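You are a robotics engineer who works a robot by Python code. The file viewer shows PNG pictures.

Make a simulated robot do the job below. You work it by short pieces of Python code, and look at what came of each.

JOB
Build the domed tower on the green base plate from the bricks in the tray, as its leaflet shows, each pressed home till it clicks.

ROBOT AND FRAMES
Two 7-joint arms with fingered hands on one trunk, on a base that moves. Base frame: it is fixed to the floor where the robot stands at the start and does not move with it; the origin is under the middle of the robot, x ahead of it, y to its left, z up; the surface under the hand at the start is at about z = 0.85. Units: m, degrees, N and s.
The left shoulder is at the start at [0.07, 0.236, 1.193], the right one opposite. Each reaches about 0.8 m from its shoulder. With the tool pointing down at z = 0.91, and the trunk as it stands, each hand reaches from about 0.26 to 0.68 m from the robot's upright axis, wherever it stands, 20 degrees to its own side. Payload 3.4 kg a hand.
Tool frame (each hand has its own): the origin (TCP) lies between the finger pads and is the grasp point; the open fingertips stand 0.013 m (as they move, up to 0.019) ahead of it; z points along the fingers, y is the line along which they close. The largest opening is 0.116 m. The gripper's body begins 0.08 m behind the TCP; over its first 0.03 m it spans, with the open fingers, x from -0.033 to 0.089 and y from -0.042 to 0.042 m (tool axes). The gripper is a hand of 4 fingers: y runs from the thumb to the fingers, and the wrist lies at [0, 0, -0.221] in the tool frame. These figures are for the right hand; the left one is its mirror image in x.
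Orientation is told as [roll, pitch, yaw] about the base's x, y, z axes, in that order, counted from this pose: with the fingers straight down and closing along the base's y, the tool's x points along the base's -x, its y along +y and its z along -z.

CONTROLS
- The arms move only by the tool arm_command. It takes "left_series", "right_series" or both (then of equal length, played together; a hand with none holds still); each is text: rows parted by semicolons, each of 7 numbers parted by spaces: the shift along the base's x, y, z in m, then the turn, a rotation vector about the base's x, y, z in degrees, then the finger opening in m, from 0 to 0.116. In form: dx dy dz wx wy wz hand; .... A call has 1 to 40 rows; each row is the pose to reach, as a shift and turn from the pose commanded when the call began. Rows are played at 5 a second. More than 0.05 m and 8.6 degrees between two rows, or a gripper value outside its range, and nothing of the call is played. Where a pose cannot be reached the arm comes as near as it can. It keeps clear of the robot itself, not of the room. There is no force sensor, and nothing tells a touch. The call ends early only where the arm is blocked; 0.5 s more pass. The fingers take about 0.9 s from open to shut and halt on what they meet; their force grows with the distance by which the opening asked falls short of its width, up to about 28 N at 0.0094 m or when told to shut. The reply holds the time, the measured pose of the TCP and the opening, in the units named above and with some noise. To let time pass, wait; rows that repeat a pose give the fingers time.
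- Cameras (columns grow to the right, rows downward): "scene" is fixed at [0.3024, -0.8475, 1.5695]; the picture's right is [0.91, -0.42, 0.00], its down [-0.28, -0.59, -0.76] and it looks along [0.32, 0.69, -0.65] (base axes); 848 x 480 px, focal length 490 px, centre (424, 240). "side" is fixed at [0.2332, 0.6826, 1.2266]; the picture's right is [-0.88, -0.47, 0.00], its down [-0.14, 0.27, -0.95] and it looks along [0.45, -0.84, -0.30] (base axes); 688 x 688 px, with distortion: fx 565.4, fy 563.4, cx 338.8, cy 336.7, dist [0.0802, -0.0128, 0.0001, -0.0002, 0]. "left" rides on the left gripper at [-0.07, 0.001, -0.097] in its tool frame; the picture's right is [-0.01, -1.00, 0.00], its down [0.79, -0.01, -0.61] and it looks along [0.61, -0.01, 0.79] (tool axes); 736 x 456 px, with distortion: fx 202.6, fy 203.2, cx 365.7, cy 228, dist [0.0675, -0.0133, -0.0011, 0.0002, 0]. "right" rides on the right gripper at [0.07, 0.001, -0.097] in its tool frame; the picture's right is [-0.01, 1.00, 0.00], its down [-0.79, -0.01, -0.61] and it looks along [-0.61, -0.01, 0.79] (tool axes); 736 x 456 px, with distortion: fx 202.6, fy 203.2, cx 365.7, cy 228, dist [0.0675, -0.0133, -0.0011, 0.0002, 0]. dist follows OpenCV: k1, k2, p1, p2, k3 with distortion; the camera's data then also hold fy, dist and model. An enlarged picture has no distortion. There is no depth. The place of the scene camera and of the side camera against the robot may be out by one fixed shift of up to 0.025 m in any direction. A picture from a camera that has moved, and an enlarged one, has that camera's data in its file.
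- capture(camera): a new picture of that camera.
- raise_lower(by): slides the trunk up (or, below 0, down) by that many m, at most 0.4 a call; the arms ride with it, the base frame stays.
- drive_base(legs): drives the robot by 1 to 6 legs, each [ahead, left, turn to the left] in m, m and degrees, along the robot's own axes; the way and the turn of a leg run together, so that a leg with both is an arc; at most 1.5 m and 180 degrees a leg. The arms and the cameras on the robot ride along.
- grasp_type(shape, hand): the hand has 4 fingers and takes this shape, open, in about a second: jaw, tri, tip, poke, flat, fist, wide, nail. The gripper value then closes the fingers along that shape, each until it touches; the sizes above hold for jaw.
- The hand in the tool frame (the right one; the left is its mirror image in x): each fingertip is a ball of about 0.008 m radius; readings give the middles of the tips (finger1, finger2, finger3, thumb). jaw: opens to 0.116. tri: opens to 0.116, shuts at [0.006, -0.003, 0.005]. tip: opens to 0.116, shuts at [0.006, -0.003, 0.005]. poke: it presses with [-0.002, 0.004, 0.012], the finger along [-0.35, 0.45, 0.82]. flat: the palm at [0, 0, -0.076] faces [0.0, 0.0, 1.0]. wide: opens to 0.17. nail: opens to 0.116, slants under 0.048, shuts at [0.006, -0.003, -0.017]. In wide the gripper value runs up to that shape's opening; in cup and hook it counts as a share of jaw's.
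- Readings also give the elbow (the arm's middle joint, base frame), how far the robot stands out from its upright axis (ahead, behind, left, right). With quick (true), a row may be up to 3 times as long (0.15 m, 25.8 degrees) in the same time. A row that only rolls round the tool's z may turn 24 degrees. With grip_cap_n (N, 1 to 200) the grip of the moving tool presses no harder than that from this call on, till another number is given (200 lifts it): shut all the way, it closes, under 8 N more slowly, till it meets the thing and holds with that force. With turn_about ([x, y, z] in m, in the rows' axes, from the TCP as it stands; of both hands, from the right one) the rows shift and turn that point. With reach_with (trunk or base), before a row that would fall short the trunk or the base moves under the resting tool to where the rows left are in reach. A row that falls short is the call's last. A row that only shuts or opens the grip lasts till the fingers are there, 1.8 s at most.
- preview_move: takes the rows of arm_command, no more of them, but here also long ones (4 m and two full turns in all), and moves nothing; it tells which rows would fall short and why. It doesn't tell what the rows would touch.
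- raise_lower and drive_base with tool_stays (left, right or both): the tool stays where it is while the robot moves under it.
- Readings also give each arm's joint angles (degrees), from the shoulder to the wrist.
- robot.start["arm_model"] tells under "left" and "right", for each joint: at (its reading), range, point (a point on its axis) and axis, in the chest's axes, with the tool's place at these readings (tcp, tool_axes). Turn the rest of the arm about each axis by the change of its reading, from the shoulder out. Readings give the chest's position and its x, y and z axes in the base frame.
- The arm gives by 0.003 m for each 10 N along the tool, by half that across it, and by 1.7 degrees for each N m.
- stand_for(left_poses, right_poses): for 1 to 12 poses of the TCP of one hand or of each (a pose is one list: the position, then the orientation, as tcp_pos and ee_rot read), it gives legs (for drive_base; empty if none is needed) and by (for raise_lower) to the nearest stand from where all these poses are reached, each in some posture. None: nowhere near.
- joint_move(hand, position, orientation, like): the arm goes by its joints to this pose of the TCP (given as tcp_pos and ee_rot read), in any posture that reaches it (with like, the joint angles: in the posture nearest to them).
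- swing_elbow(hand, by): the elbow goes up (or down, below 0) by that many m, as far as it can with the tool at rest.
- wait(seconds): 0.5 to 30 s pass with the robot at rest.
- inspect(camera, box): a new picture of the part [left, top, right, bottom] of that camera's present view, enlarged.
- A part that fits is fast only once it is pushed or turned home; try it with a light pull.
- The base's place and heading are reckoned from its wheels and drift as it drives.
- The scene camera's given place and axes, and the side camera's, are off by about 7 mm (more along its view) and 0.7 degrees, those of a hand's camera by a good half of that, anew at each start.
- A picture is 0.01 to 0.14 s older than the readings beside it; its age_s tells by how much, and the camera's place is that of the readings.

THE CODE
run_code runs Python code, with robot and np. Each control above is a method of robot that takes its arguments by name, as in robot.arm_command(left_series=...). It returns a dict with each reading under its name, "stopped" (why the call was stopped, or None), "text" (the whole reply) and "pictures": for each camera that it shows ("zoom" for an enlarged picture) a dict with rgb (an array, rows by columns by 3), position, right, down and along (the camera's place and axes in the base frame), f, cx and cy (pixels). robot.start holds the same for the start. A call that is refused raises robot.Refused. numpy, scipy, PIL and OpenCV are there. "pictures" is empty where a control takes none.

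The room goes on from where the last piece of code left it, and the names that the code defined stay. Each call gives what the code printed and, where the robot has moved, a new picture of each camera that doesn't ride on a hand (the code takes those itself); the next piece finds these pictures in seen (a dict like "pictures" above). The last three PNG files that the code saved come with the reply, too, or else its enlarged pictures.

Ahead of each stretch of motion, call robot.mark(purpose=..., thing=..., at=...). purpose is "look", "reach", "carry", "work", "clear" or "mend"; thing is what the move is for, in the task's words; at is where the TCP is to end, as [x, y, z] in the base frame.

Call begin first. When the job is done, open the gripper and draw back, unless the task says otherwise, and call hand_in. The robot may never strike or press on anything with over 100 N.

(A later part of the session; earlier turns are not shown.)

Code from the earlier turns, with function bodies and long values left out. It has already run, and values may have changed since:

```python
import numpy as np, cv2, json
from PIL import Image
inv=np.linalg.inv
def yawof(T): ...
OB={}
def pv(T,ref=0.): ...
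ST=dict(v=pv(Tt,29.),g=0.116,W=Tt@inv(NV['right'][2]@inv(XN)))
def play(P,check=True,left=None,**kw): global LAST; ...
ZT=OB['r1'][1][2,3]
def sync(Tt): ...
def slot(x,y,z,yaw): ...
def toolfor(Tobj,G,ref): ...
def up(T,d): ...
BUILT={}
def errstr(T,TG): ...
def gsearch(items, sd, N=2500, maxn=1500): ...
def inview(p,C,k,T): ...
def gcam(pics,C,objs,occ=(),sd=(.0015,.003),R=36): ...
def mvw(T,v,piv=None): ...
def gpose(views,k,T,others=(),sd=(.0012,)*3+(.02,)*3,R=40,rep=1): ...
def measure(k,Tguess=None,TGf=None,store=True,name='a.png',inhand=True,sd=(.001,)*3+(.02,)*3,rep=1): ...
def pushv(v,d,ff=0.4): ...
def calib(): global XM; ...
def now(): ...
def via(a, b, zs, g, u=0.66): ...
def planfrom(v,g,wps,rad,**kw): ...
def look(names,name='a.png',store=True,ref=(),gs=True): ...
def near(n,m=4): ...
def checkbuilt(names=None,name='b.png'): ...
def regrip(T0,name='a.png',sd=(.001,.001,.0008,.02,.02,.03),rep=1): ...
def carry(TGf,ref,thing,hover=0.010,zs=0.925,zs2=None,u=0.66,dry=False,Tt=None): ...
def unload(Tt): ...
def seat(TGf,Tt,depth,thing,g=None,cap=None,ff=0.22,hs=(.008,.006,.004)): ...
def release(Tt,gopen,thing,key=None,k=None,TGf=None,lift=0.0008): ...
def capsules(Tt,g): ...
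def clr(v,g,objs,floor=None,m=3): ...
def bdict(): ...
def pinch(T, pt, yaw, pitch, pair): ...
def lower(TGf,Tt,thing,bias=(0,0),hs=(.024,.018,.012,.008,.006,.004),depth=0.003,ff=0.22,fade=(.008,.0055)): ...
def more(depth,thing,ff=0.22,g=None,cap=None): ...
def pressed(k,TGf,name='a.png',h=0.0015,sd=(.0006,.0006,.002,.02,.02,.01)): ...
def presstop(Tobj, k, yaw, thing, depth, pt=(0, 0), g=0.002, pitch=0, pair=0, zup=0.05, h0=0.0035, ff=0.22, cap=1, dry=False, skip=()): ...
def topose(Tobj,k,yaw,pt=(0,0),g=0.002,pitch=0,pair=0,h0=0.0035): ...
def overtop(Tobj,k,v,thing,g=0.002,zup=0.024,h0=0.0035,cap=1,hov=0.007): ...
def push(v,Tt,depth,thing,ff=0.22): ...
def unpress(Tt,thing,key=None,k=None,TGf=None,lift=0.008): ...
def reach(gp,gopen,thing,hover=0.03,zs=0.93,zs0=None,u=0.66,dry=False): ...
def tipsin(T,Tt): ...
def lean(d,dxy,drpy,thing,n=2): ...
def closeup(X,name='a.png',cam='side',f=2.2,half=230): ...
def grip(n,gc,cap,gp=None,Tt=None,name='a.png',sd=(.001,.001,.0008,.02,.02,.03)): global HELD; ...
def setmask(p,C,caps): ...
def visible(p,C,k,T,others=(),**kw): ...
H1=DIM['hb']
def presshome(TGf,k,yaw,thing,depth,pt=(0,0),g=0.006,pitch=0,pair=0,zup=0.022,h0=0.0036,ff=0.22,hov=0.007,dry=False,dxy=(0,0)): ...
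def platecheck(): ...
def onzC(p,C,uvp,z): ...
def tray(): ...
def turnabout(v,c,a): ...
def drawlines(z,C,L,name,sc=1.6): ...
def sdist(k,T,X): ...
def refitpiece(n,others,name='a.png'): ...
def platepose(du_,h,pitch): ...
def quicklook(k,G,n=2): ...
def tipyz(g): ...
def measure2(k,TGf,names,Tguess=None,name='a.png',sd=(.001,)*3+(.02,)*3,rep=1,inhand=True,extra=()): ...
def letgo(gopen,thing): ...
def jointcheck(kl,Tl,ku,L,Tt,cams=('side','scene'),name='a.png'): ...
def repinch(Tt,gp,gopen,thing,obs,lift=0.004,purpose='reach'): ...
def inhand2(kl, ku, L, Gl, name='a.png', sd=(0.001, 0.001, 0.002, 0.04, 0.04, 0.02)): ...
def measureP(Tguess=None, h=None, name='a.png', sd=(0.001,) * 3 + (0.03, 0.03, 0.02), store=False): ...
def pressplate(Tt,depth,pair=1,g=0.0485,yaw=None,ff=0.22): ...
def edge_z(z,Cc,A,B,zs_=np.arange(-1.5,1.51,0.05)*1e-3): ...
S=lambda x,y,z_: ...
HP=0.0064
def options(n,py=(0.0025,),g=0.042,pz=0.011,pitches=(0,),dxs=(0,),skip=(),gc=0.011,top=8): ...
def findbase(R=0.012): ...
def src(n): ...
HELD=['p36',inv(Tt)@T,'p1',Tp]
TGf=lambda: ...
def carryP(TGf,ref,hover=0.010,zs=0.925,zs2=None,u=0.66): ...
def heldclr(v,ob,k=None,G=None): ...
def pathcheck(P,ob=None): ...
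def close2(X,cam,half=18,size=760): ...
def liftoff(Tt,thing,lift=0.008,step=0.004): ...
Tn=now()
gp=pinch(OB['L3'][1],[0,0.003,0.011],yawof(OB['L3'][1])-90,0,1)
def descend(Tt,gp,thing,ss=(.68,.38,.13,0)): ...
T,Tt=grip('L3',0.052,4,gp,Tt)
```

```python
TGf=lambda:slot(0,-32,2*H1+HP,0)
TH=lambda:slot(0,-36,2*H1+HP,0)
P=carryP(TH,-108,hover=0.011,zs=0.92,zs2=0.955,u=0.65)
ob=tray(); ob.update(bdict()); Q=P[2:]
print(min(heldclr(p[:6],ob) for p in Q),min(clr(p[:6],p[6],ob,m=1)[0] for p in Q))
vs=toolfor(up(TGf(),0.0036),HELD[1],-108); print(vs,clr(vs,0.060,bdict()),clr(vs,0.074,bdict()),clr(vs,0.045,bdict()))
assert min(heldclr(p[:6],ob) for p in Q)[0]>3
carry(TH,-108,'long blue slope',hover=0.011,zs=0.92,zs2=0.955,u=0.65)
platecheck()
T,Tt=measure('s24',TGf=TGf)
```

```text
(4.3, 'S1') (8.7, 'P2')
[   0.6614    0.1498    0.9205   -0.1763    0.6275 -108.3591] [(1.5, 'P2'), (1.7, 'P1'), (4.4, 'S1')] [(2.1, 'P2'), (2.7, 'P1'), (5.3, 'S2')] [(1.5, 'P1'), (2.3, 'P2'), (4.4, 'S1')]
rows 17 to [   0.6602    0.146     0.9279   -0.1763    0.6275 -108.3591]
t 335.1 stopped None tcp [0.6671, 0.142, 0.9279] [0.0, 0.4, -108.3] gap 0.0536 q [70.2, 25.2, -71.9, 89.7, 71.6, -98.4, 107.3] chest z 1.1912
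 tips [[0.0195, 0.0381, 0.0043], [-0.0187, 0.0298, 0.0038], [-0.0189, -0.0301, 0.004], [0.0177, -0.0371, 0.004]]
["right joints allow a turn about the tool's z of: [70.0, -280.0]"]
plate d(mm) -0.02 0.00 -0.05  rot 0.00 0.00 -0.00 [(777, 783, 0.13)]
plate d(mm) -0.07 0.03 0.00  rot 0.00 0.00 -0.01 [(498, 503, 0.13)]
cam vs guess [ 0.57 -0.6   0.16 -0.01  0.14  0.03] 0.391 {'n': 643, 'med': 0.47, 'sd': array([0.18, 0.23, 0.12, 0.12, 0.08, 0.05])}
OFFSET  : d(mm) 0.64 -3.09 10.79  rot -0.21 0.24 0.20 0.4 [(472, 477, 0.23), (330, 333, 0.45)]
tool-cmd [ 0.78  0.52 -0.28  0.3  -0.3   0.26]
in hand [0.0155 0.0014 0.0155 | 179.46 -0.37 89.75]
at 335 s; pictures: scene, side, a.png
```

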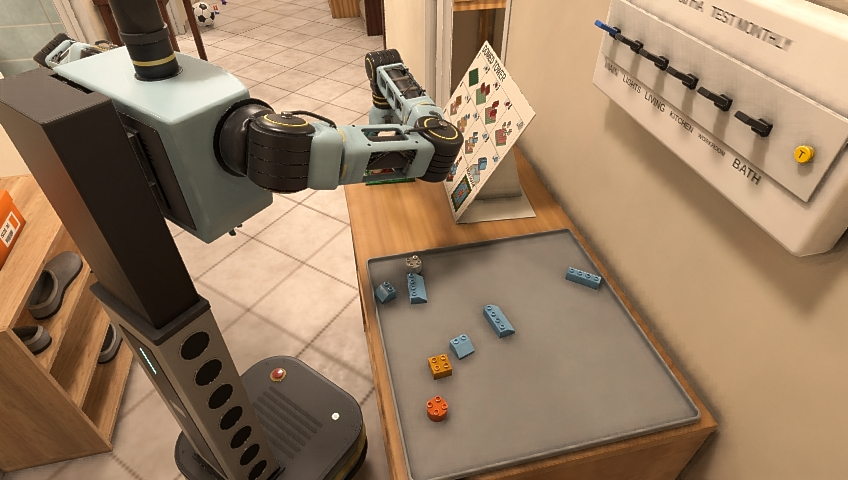

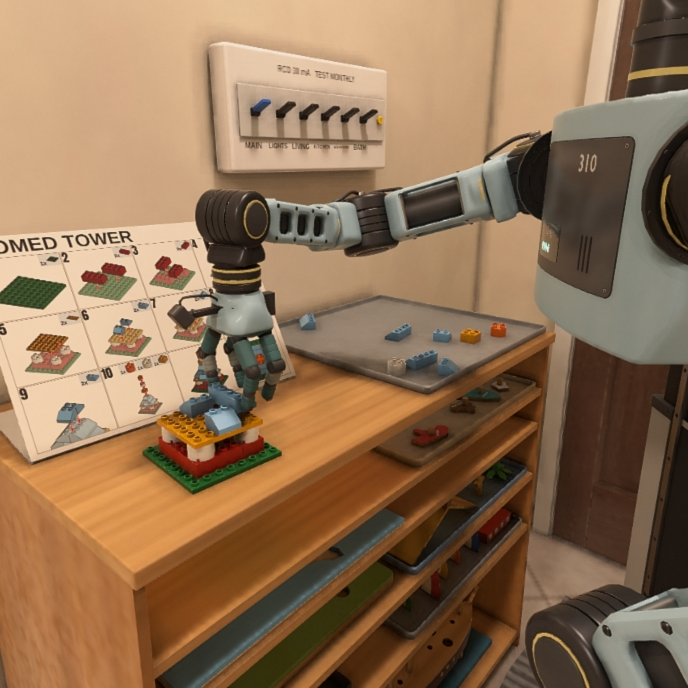

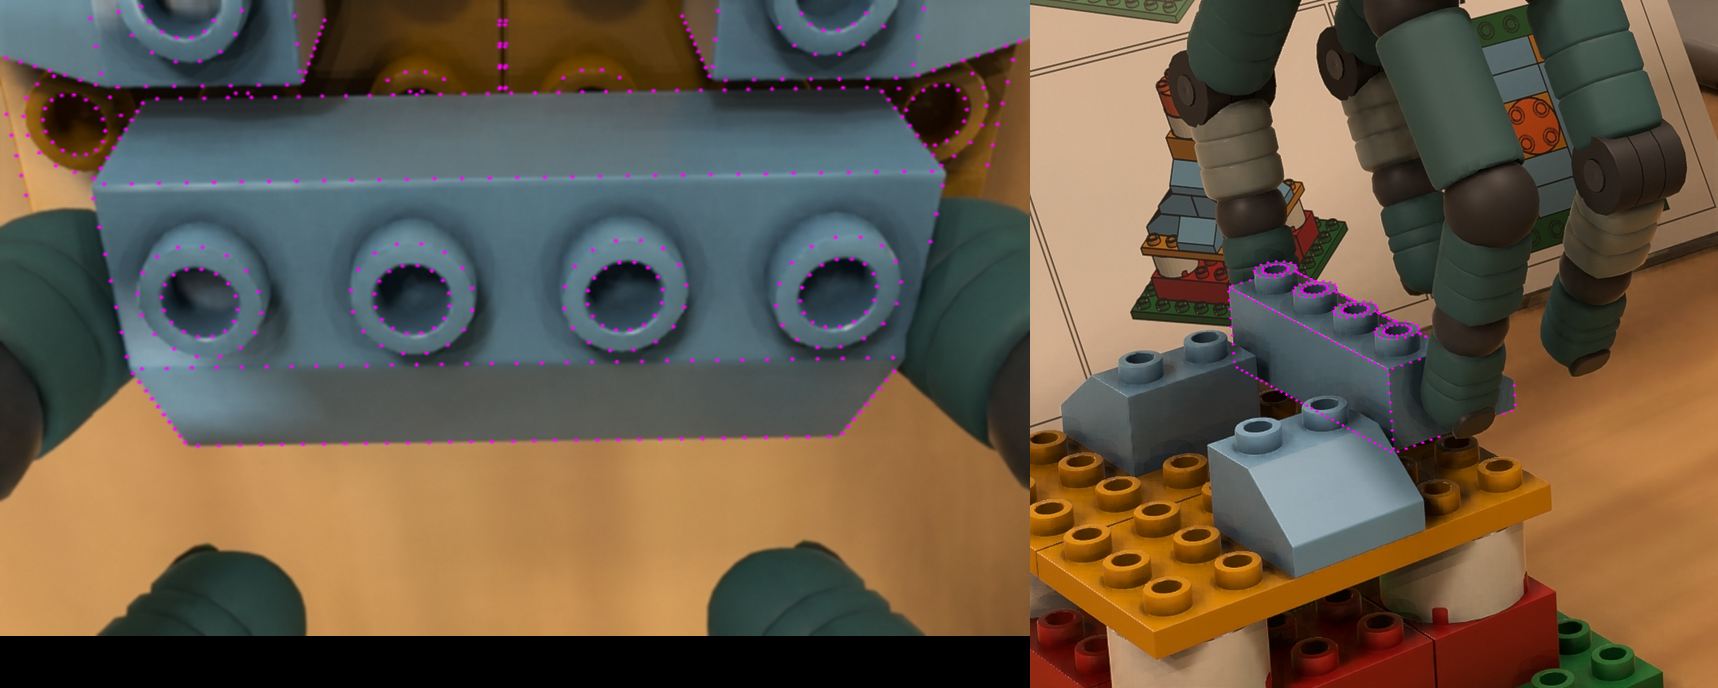

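```python
lower(TGf,Tt,'long blue slope',bias=(0,-0.8),hs=(.009,.0072,.0058),fade=(.009,.006),depth=0)
T,Tt=measure('s24',TGf=TGf,name='b.png')
e=inv(TGf())@T
assert np.abs(e[:2,3]).max()<0.0015
lower(TGf,Tt,'long blue slope',hs=(.0052,.004),depth=0.0012)
platecheck()
T,Tt=measure('s24',TGf=TGf)
```

```text
t 336.1 stopped None tcp [0.6679, 0.1458, 0.9229] [0.2, 0.8, -108.8] gap 0.0536 q [69.7, 25.0, -72.0, 89.3, 71.0, -97.6, 107.6] chest z 1.1912
 tips [[0.0195, 0.0381, 0.0043], [-0.0187, 0.0298, 0.0038], [-0.0189, -0.0301, 0.004], [0.0177, -0.0371, 0.004]]
["right joints allow a turn about the tool's z of: [70.0, -280.0]"]
plate d(mm) -0.08 0.03 0.00  rot 0.00 0.00 -0.01 [(499, 503, 0.12)]
cam vs guess [ 0.42 -1.43  0.58  0.04  0.12 -0.03] 0.391 {'n': 613, 'med': 0.47, 'sd': array([0.17, 0.21, 0.12, 0.12, 0.08, 0.05])}
OFFSET  : d(mm) 0.81 -0.65 5.99  rot 0.27 0.27 -0.29 0.394 [(420, 426, 0.24), (302, 304, 0.37)]
tool-cmd [ 0.54 -0.92  0.14 -0.21  0.28 -0.28]
in hand [0.0155 0.0014 0.0155 | 179.45 -0.42 89.76]
t 337.1 stopped None tcp [0.6671, 0.1475, 0.9202] [0.5, 0.6, -108.3] gap 0.0535 q [69.7, 24.3, -72.5, 88.8, 70.5, -97.5, 107.3] chest z 1.1912
 tips [[0.0195, 0.0381, 0.0043], [-0.0187, 0.0298, 0.0038], [-0.0189, -0.0301, 0.004], [0.0177, -0.0371, 0.004]]
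["right joints allow a turn about the tool's z of: [70.0, -280.0]"]
plate d(mm) -0.17 0.46 -0.05  rot -0.00 0.00 0.03 [(776, 782, 0.14)]
plate d(mm) -0.09 0.03 0.00  rot 0.00 0.00 -0.01 [(501, 503, 0.14)]
cam vs guess [ 1.25  0.27  0.07  0.06  0.02 -0.13] 0.371 {'n': 574, 'med': 0.58, 'sd': array([0.19, 0.21, 0.12, 0.12, 0.1 , 0.06])}
OFFSET  : d(mm) 0.04 -0.00 3.66  rot -1.39 -0.12 0.10 0.406 [(410, 415, 0.22), (302, 303, 0.3)]
tool-cmd [-0.14  0.77  0.4  -0.    0.14  0.2 ]
in hand [0.0150 0.0015 0.0151 | 177.92 -0.30 89.82]
at 337 s; pictures: scene, side, b.png, a.png
```

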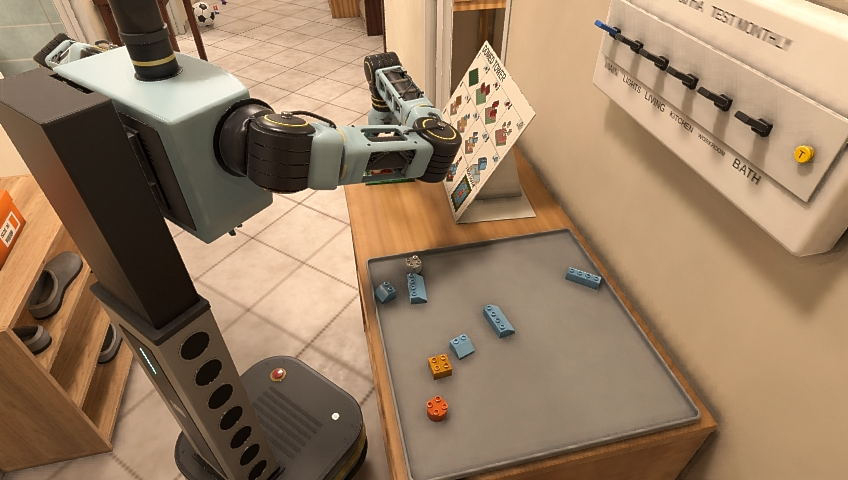

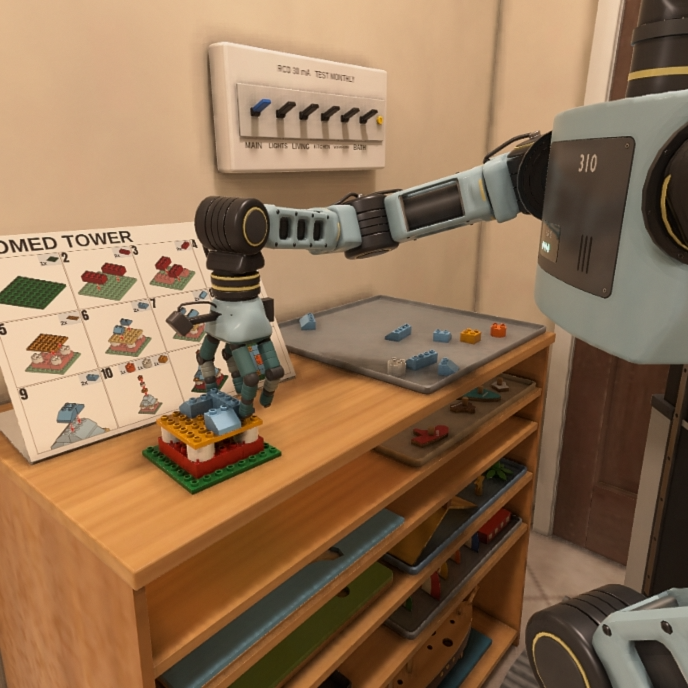

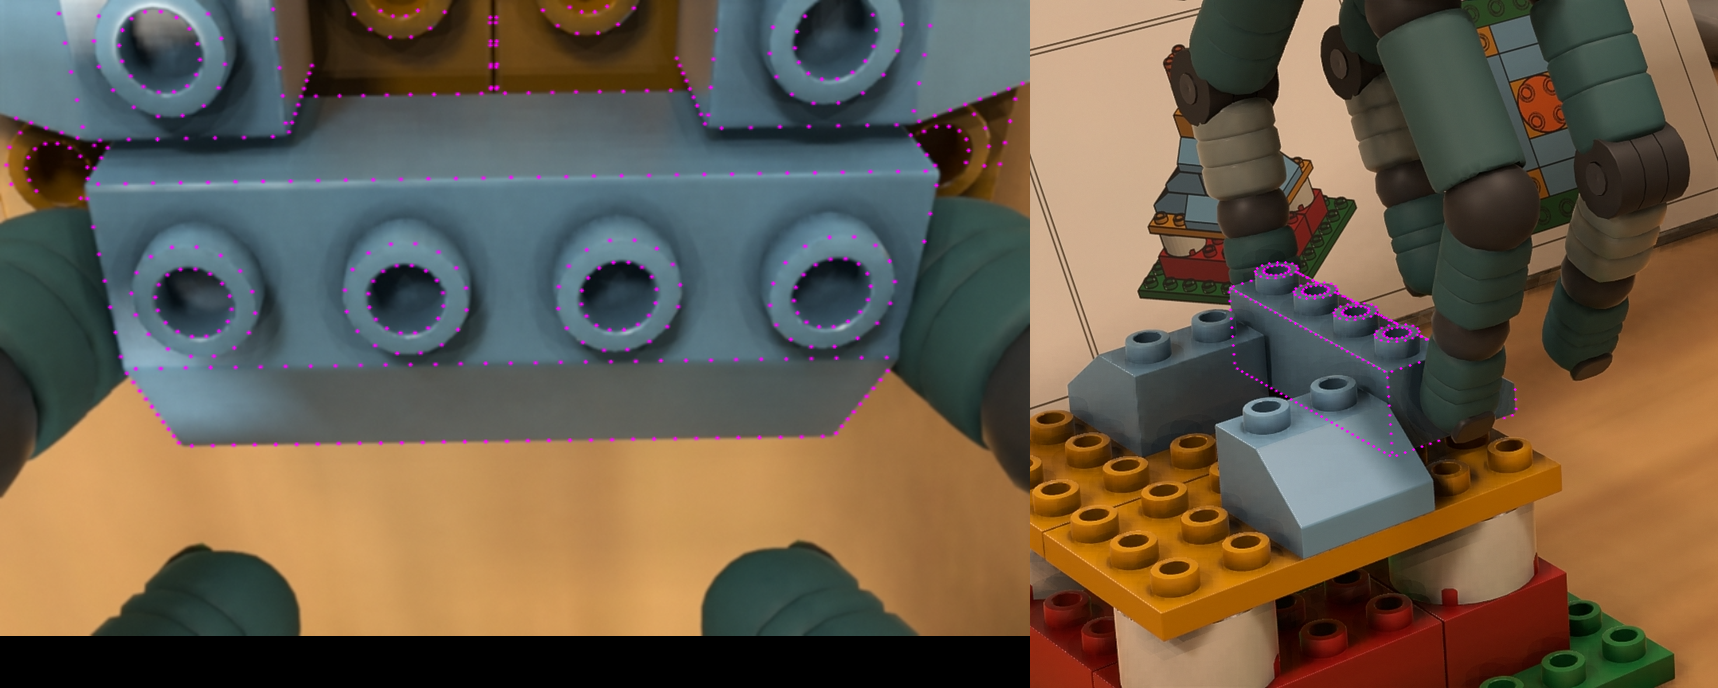

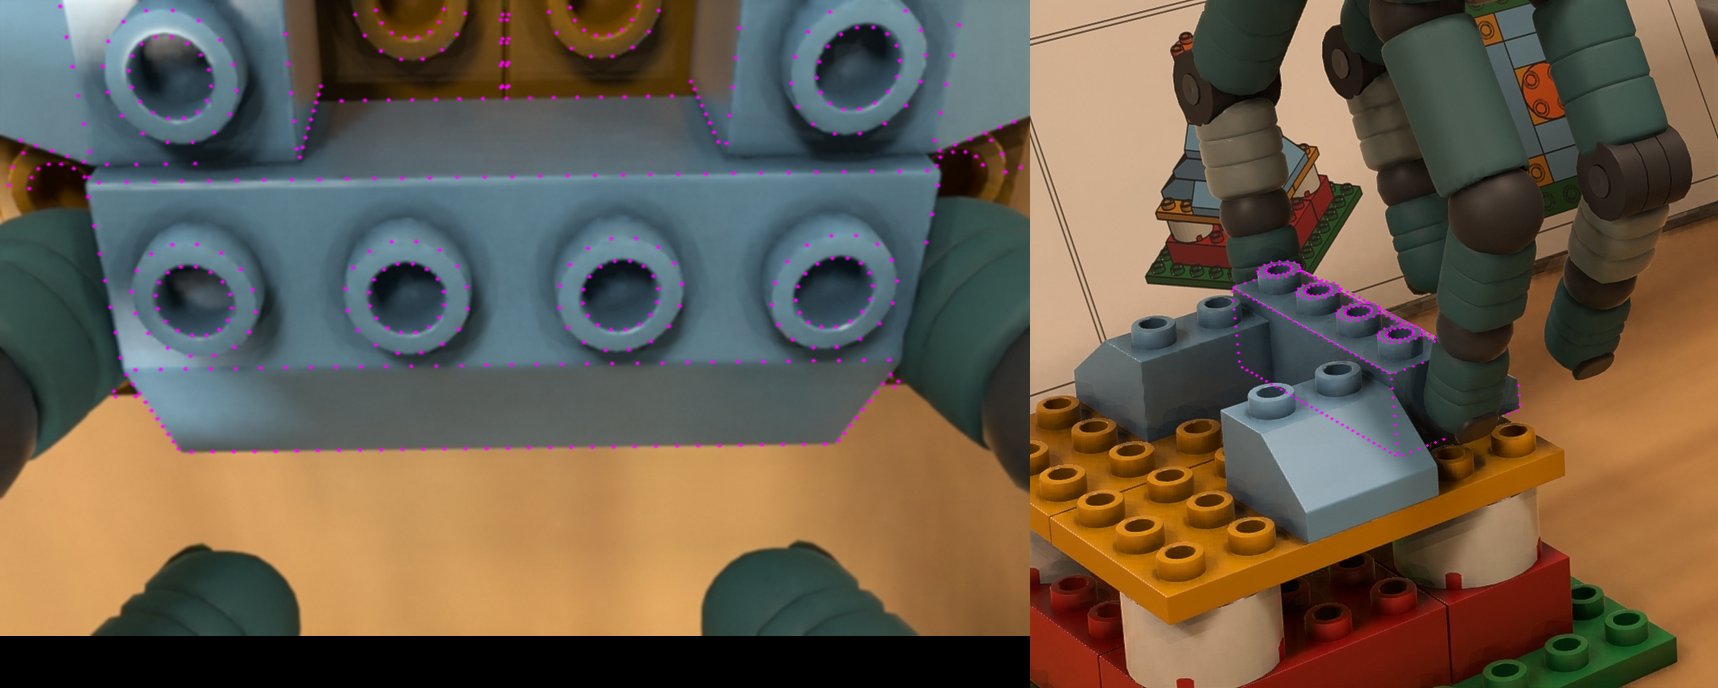

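```python
letgo(0.072,'long blue slope')
T,Tt=measure('s24',Tguess=up(TGf(),0.0036),TGf=TGf,store=False,inhand=False,name='b.png'); sync(Tt)
e=inv(TGf())@T; assert np.abs(e[:2,3]).max()<0.0006 and e[2,3]<0.0043
presshome(TGf,'s24',yawof(TGf())-90,'long blue slope',0.021,pt=(0,0.0045),g=0.016,pair=1,zup=0.024,h0=0.0035,dxy=(-1,-1.5),cap=12)
platecheck()
T,Tt=pressed('s24',TGf)
```

```text
t 338.2 stopped None tcp [0.6668, 0.1472, 0.9199] [0.5, 0.6, -108.3] gap 0.0715 q [69.6, 24.3, -72.5, 88.7, 70.4, -97.4, 107.2] chest z 1.1912
 tips [[0.019, 0.0443, 0.0044], [-0.0188, 0.0429, 0.0055], [-0.0191, -0.0428, 0.005], [0.0182, -0.0452, 0.0044]]
["right joints allow a turn about the tool's z of: [70.0, -280.0]"]
plate d(mm) -0.09 0.03 0.00  rot 0.00 0.00 -0.01 [(502, 503, 0.14)]
cam vs guess [-0.31 -0.88 -1.02 -0.04 -0.02  0.  ] 0.365 {'n': 672, 'med': 0.53, 'sd': array([0.17, 0.17, 0.09, 0.09, 0.09, 0.05])}
OFFSET  : d(mm) -0.01 -0.08 3.72  rot -1.64 -0.22 0.03 0.413 [(422, 426, 0.27), (312, 313, 0.3)]
tool-cmd [-0.38  1.08 -0.19  0.1  -0.07  0.19]
way (4.3, 'it') others when home [(7.3, 'S1'), (7.3, 'S2')]
t 343.0 stopped None tcp [0.6697, 0.1461, 0.9319] [-0.2, 1.3, -108.1] gap 0.0165 q [70.6, 24.5, -71.9, 87.8, 71.8, -97.4, 105.9] chest z 1.1927
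 tips [[0.0189, 0.0131, 0.0027], [-0.0184, 0.0124, 0.0031], [-0.0191, -0.0116, 0.0027], [0.0176, -0.0147, 0.0044]]
["right joints allow a turn about the tool's z of: [70.0, -280.0]"]
plate d(mm) 0.02 0.05 -0.06  rot -0.00 -0.00 0.00 [(778, 782, 0.13)]
plate d(mm) -0.09 0.05 0.00  rot 0.00 0.00 -0.00 [(500, 503, 0.13)]
cam vs guess [-0.17 -0.46  0.02  0.12 -0.09 -0.14] 0.344 {'n': 2085, 'med': 0.44, 'sd': array([0.15, 0.16, 0.1 , 0.09, 0.06, 0.04])}
OFFSET  : d(mm) 0.04 -0.16 0.35  rot -1.57 -0.08 -0.02 0.376 [(144, 153, 0.29), (219, 219, 0.46)]
tool-cmd [-3.11 -0.95 12.39 -0.19  1.34  0.15]
in hand [0.0141 0.0003 0.0314 | 177.09 0.28 90.17]
[[13.0, 3.3, 28.8], [12.4, -33.9, 26.5], [-11.6, -34.7, 27.0], [-14.8, 2.0, 27.2]]
at 343 s; pictures: scene, side, b.png, a.png
```

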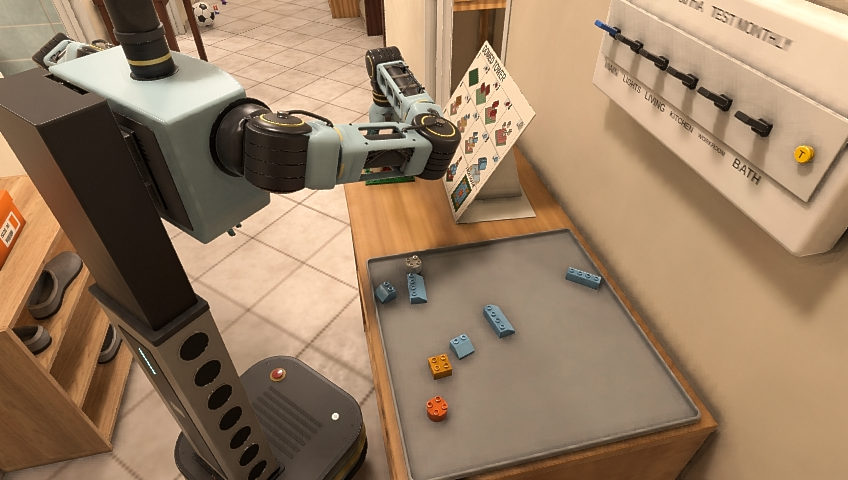

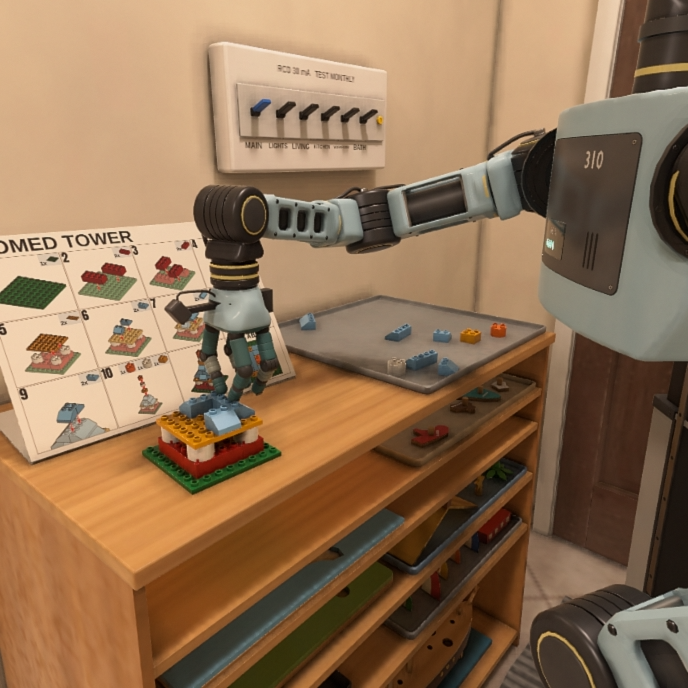

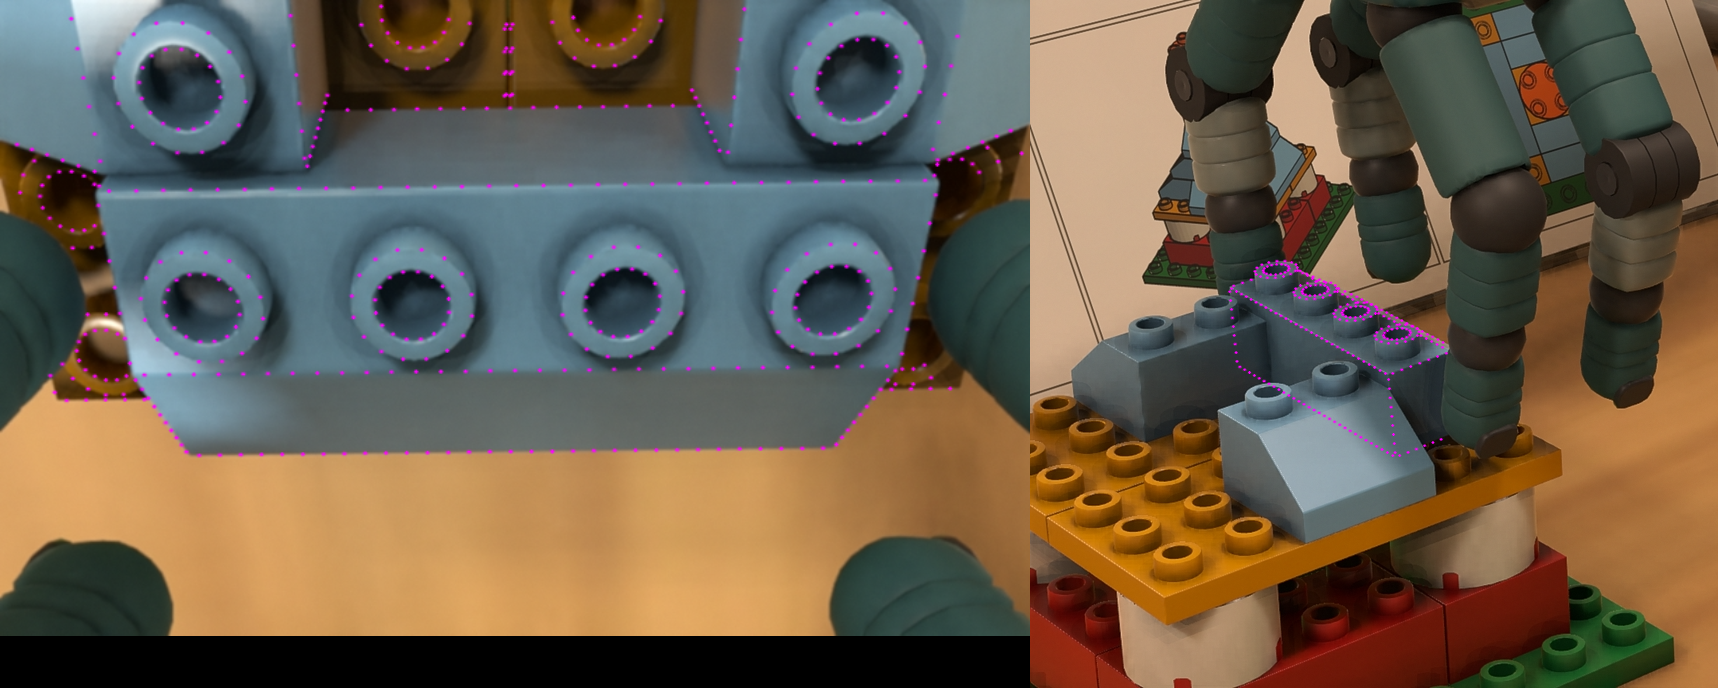

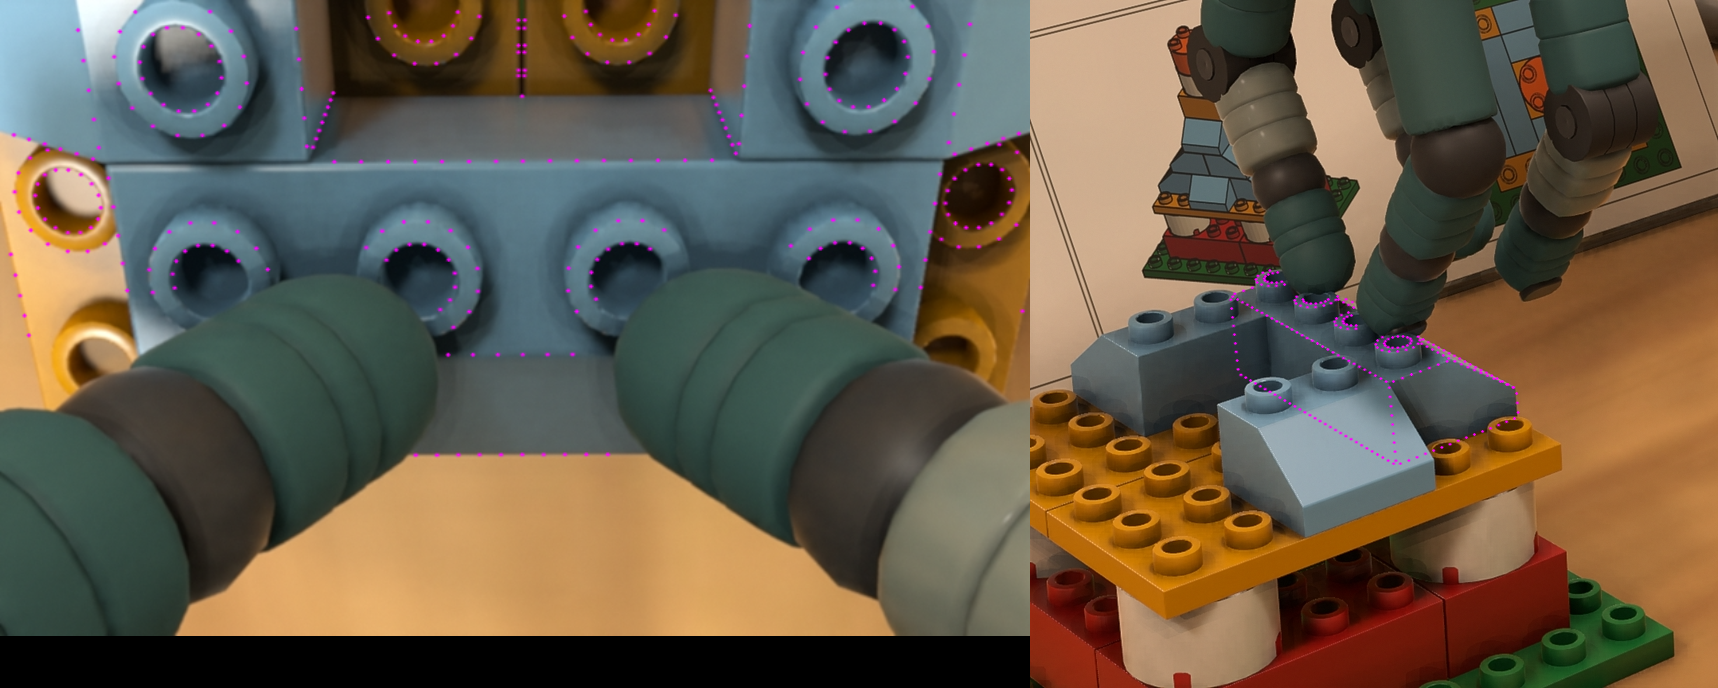

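```python
lean(0.006,(-0.5,-1.5),(0,0,0),'long blue slope'); platecheck()
T,Tt=pressed('s24',TGf,h=0.0,name='b.png',sd=(.0003,.0003,.0006,.01,.01,.004))
a=close2(slot(-32,-40,2*H1+HP+.004,0)[:3,3],'side',110); b=close2(slot(0,-48,2*H1+HP,0)[:3,3],'scene',150)
Image.fromarray(np.concatenate([a,b],1)).save('a.png')
```

```text
t 344.1 stopped None tcp [0.6686, 0.1476, 0.9311] [-0.2, 1.7, -108.0] gap 0.0186 q [70.2, 24.8, -71.8, 87.9, 71.5, -96.7, 105.7] chest z 1.1944
 tips [[0.019, 0.0122, 0.0018], [-0.0198, 0.0067, 0.0013], [-0.0194, -0.0066, 0.0009], [0.018, -0.0143, 0.0025]]
["right joints allow a turn about the tool's z of: [80.0, -280.0]"]
plate d(mm) 0.07 0.01 -0.10  rot -0.00 -0.00 0.01 [(778, 782, 0.13)]
plate d(mm) -0.14 0.07 0.00  rot 0.00 0.00 -0.01 [(500, 503, 0.13)]
  plate pose updated
cam vs guess [ 0.47  1.06 -1.36  0.06 -0.06 -0.13] 0.346 {'n': 2078, 'med': 0.47, 'sd': array([0.15, 0.16, 0.1 , 0.09, 0.06, 0.04])}
OFFSET  : d(mm) 0.12 -0.11 -0.03  rot -0.31 -0.14 0.10 0.4 [(167, 174, 0.33), (215, 215, 0.47)]
tool-cmd [-3.6  -0.38 16.67 -0.26  1.88  0.15]
in hand [0.0140 0.0000 0.0302 | 177.81 0.40 90.05]
[[12.4, 3.9, 28.5], [6.9, -34.9, 27.5], [-6.4, -34.5, 28.0], [-14.1, 2.9, 27.9]]
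at 344 s; pictures: scene, side, b.png, a.png
```

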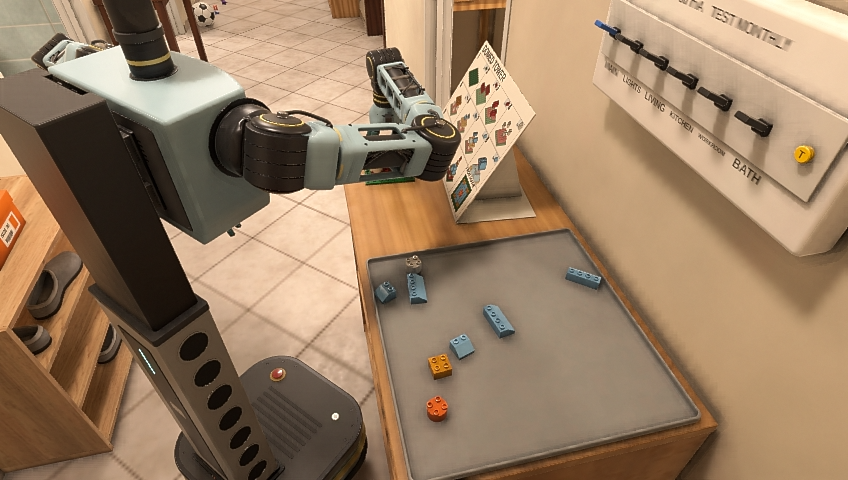

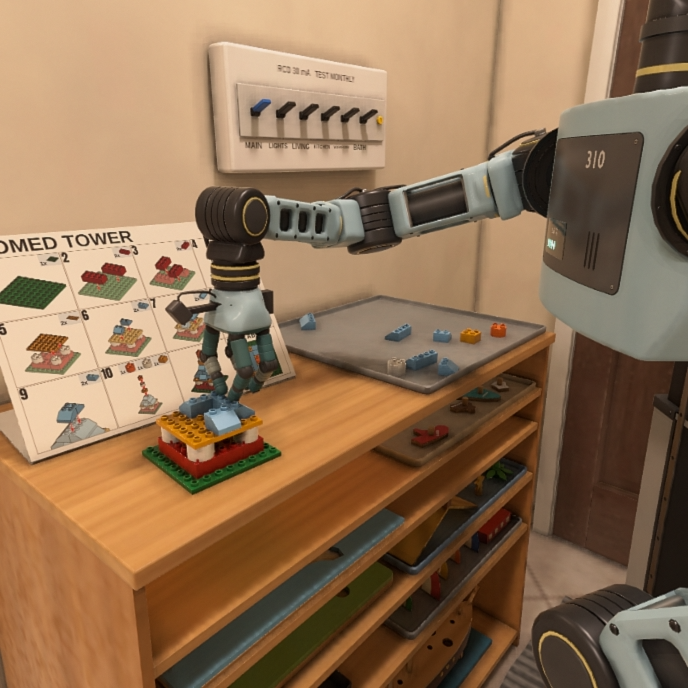

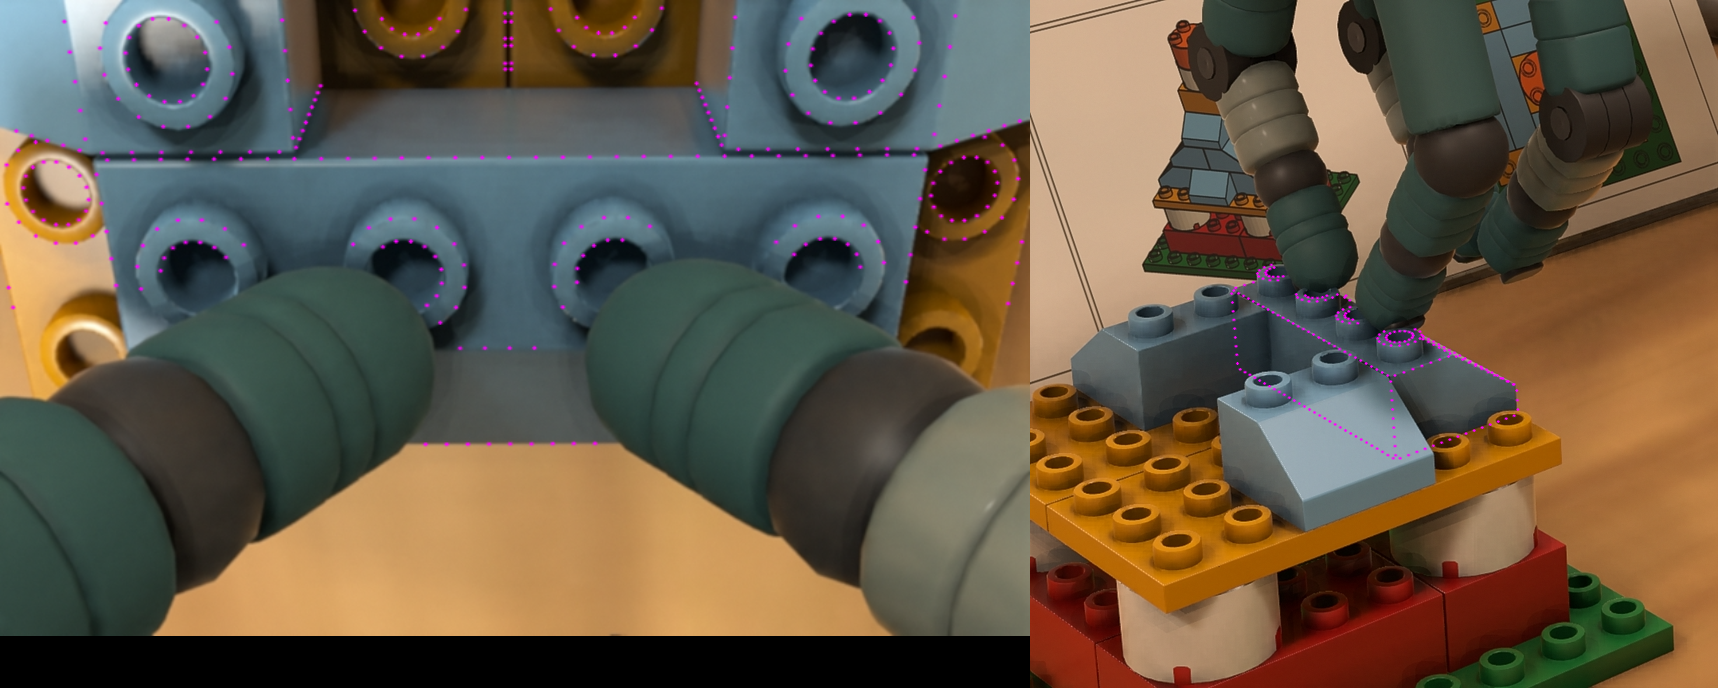

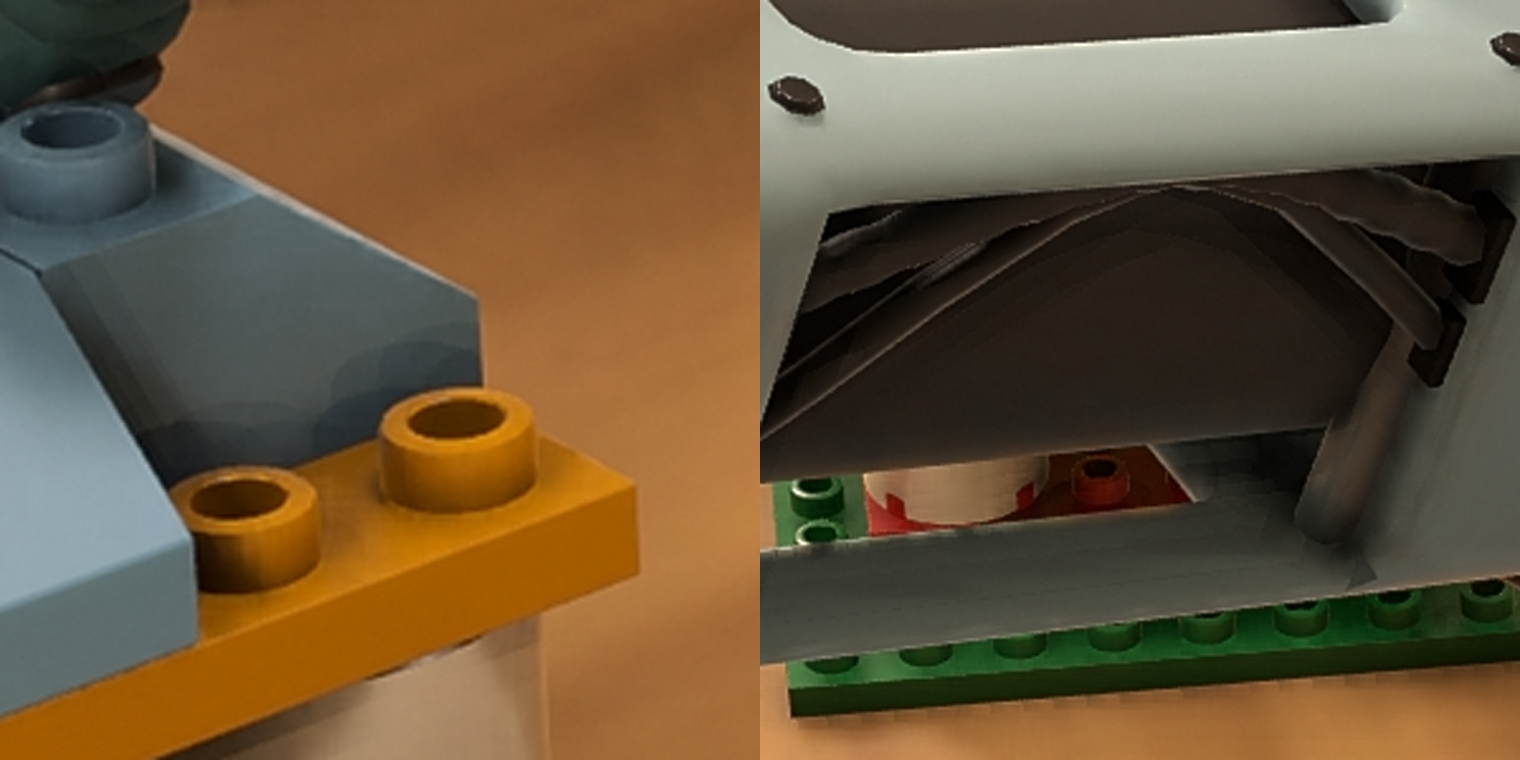

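```python
def liftoff(Tt,thing,lift=0.008,step=0.004,bias=(-0.8,-2.5)):
    vn=pv(Tt,ST['v'][5]); vn[3:]=ST['v'][3:]; va=ST['v'].copy(); g=ST['g']; vn[:3]+=OB['base'][1][:3,:3]@np.r_[np.array(bias)*1e-3,0]
    n=max(1,int(np.ceil((vn[2]-va[2])/step)))
    P=np.array([np.r_[va+(vn-va)*s,g] for s in np.arange(1,n+1)/n]+[np.r_[vn+[0,0,lift*s,0,0,0],g] for s in (.35,1)])
    robot.mark(purpose='clear',thing=thing,at=list(P[-1,:3])); play(P,check=False); ST['pre']=None
BUILT['LA']=('s24',inv(OB['base'][1])@TGf())
liftoff(Tt,'long blue slope',lift=0.010)
checkbuilt(['LA','P1','P2'],name=None)
sync(now())
gp=pinch(OB['L2'][1],[0,0.003,0.0112],yawof(OB['L2'][1])-90,0,1); print(gp)
print([clr(gp+[0,0,h,0,0,0],0.076,tray()) for h in (0,.01)], clr(gp,0.045,{k:v for k,v in tray().items() if k!='L2'},floor=ZT))
reach(gp,0.076,'long blue slope',hover=0.026,zs=0.935,zs0=0.958,u=0.66)
Z,C,Cn,Tt=look(['L2','s3','ye'])
```

```text
t 346.0 stopped None tcp [0.6677, 0.1457, 0.9406] [-0.1, 0.1, -108.2] gap 0.0156 q [71.2, 24.6, -71.2, 89.1, 72.5, -99.8, 107.2] chest z 1.1935
 tips [[0.0195, 0.0147, 0.0043], [-0.0185, 0.0142, 0.0037], [-0.0185, -0.0143, 0.0041], [0.0176, -0.0161, 0.005]]
["right joints allow a turn about the tool's z of: [70.0, -280.0]"]
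plate d(mm) 0.11 -0.03 -0.05  rot -0.00 -0.00 0.01 [(778, 782, 0.13)]
P1 height error mm -0.04 0.38 [(558, 559, 0.35)]
P2 height error mm -0.13 0.35 [(332, 336, 0.21)]
LA height error mm -0.04 0.37 [(329, 329, 0.44)]
[ 0.6744 -0.3768  0.8715  0.      0.     -2.6813]
[[(6.3, 'L2'), (60.2, 's3'), (99.5, 'ye')], [(6.4, 'L2'), (61.6, 's3'), (103.3, 'L1')]] [(2.2, 'floor'), (60.6, 's3'), (99.5, 'ye')]
rows 18 clear (14.6, 'L2')
t 350.8 stopped None tcp [0.6803, -0.3817, 0.8963] [0.1, 0.0, -2.9] gap 0.0758 q [58.2, 118.4, -84.4, 113.8, 95.0, -63.4, -63.4] chest z 1.194
 tips [[0.0192, 0.0461, 0.0037], [-0.0194, 0.0461, 0.0039], [-0.0183, -0.046, 0.0053], [0.018, -0.0465, 0.0048]]
["right joints allow a turn about the tool's z of: [230.0, -100.0]"]
cam vs guess [-0.44  0.96 -0.52  0.27 -0.07 -0.02] 0.434 {'n': 291, 'med': 0.31, 'sd': array([0.29, 0.22, 0.11, 0.1 , 0.13, 0.07])}
tool-cmd [-0.2  -3.2  -0.55  0.03  0.18 -0.07]
at 351 s; pictures: scene, side, a.png
```

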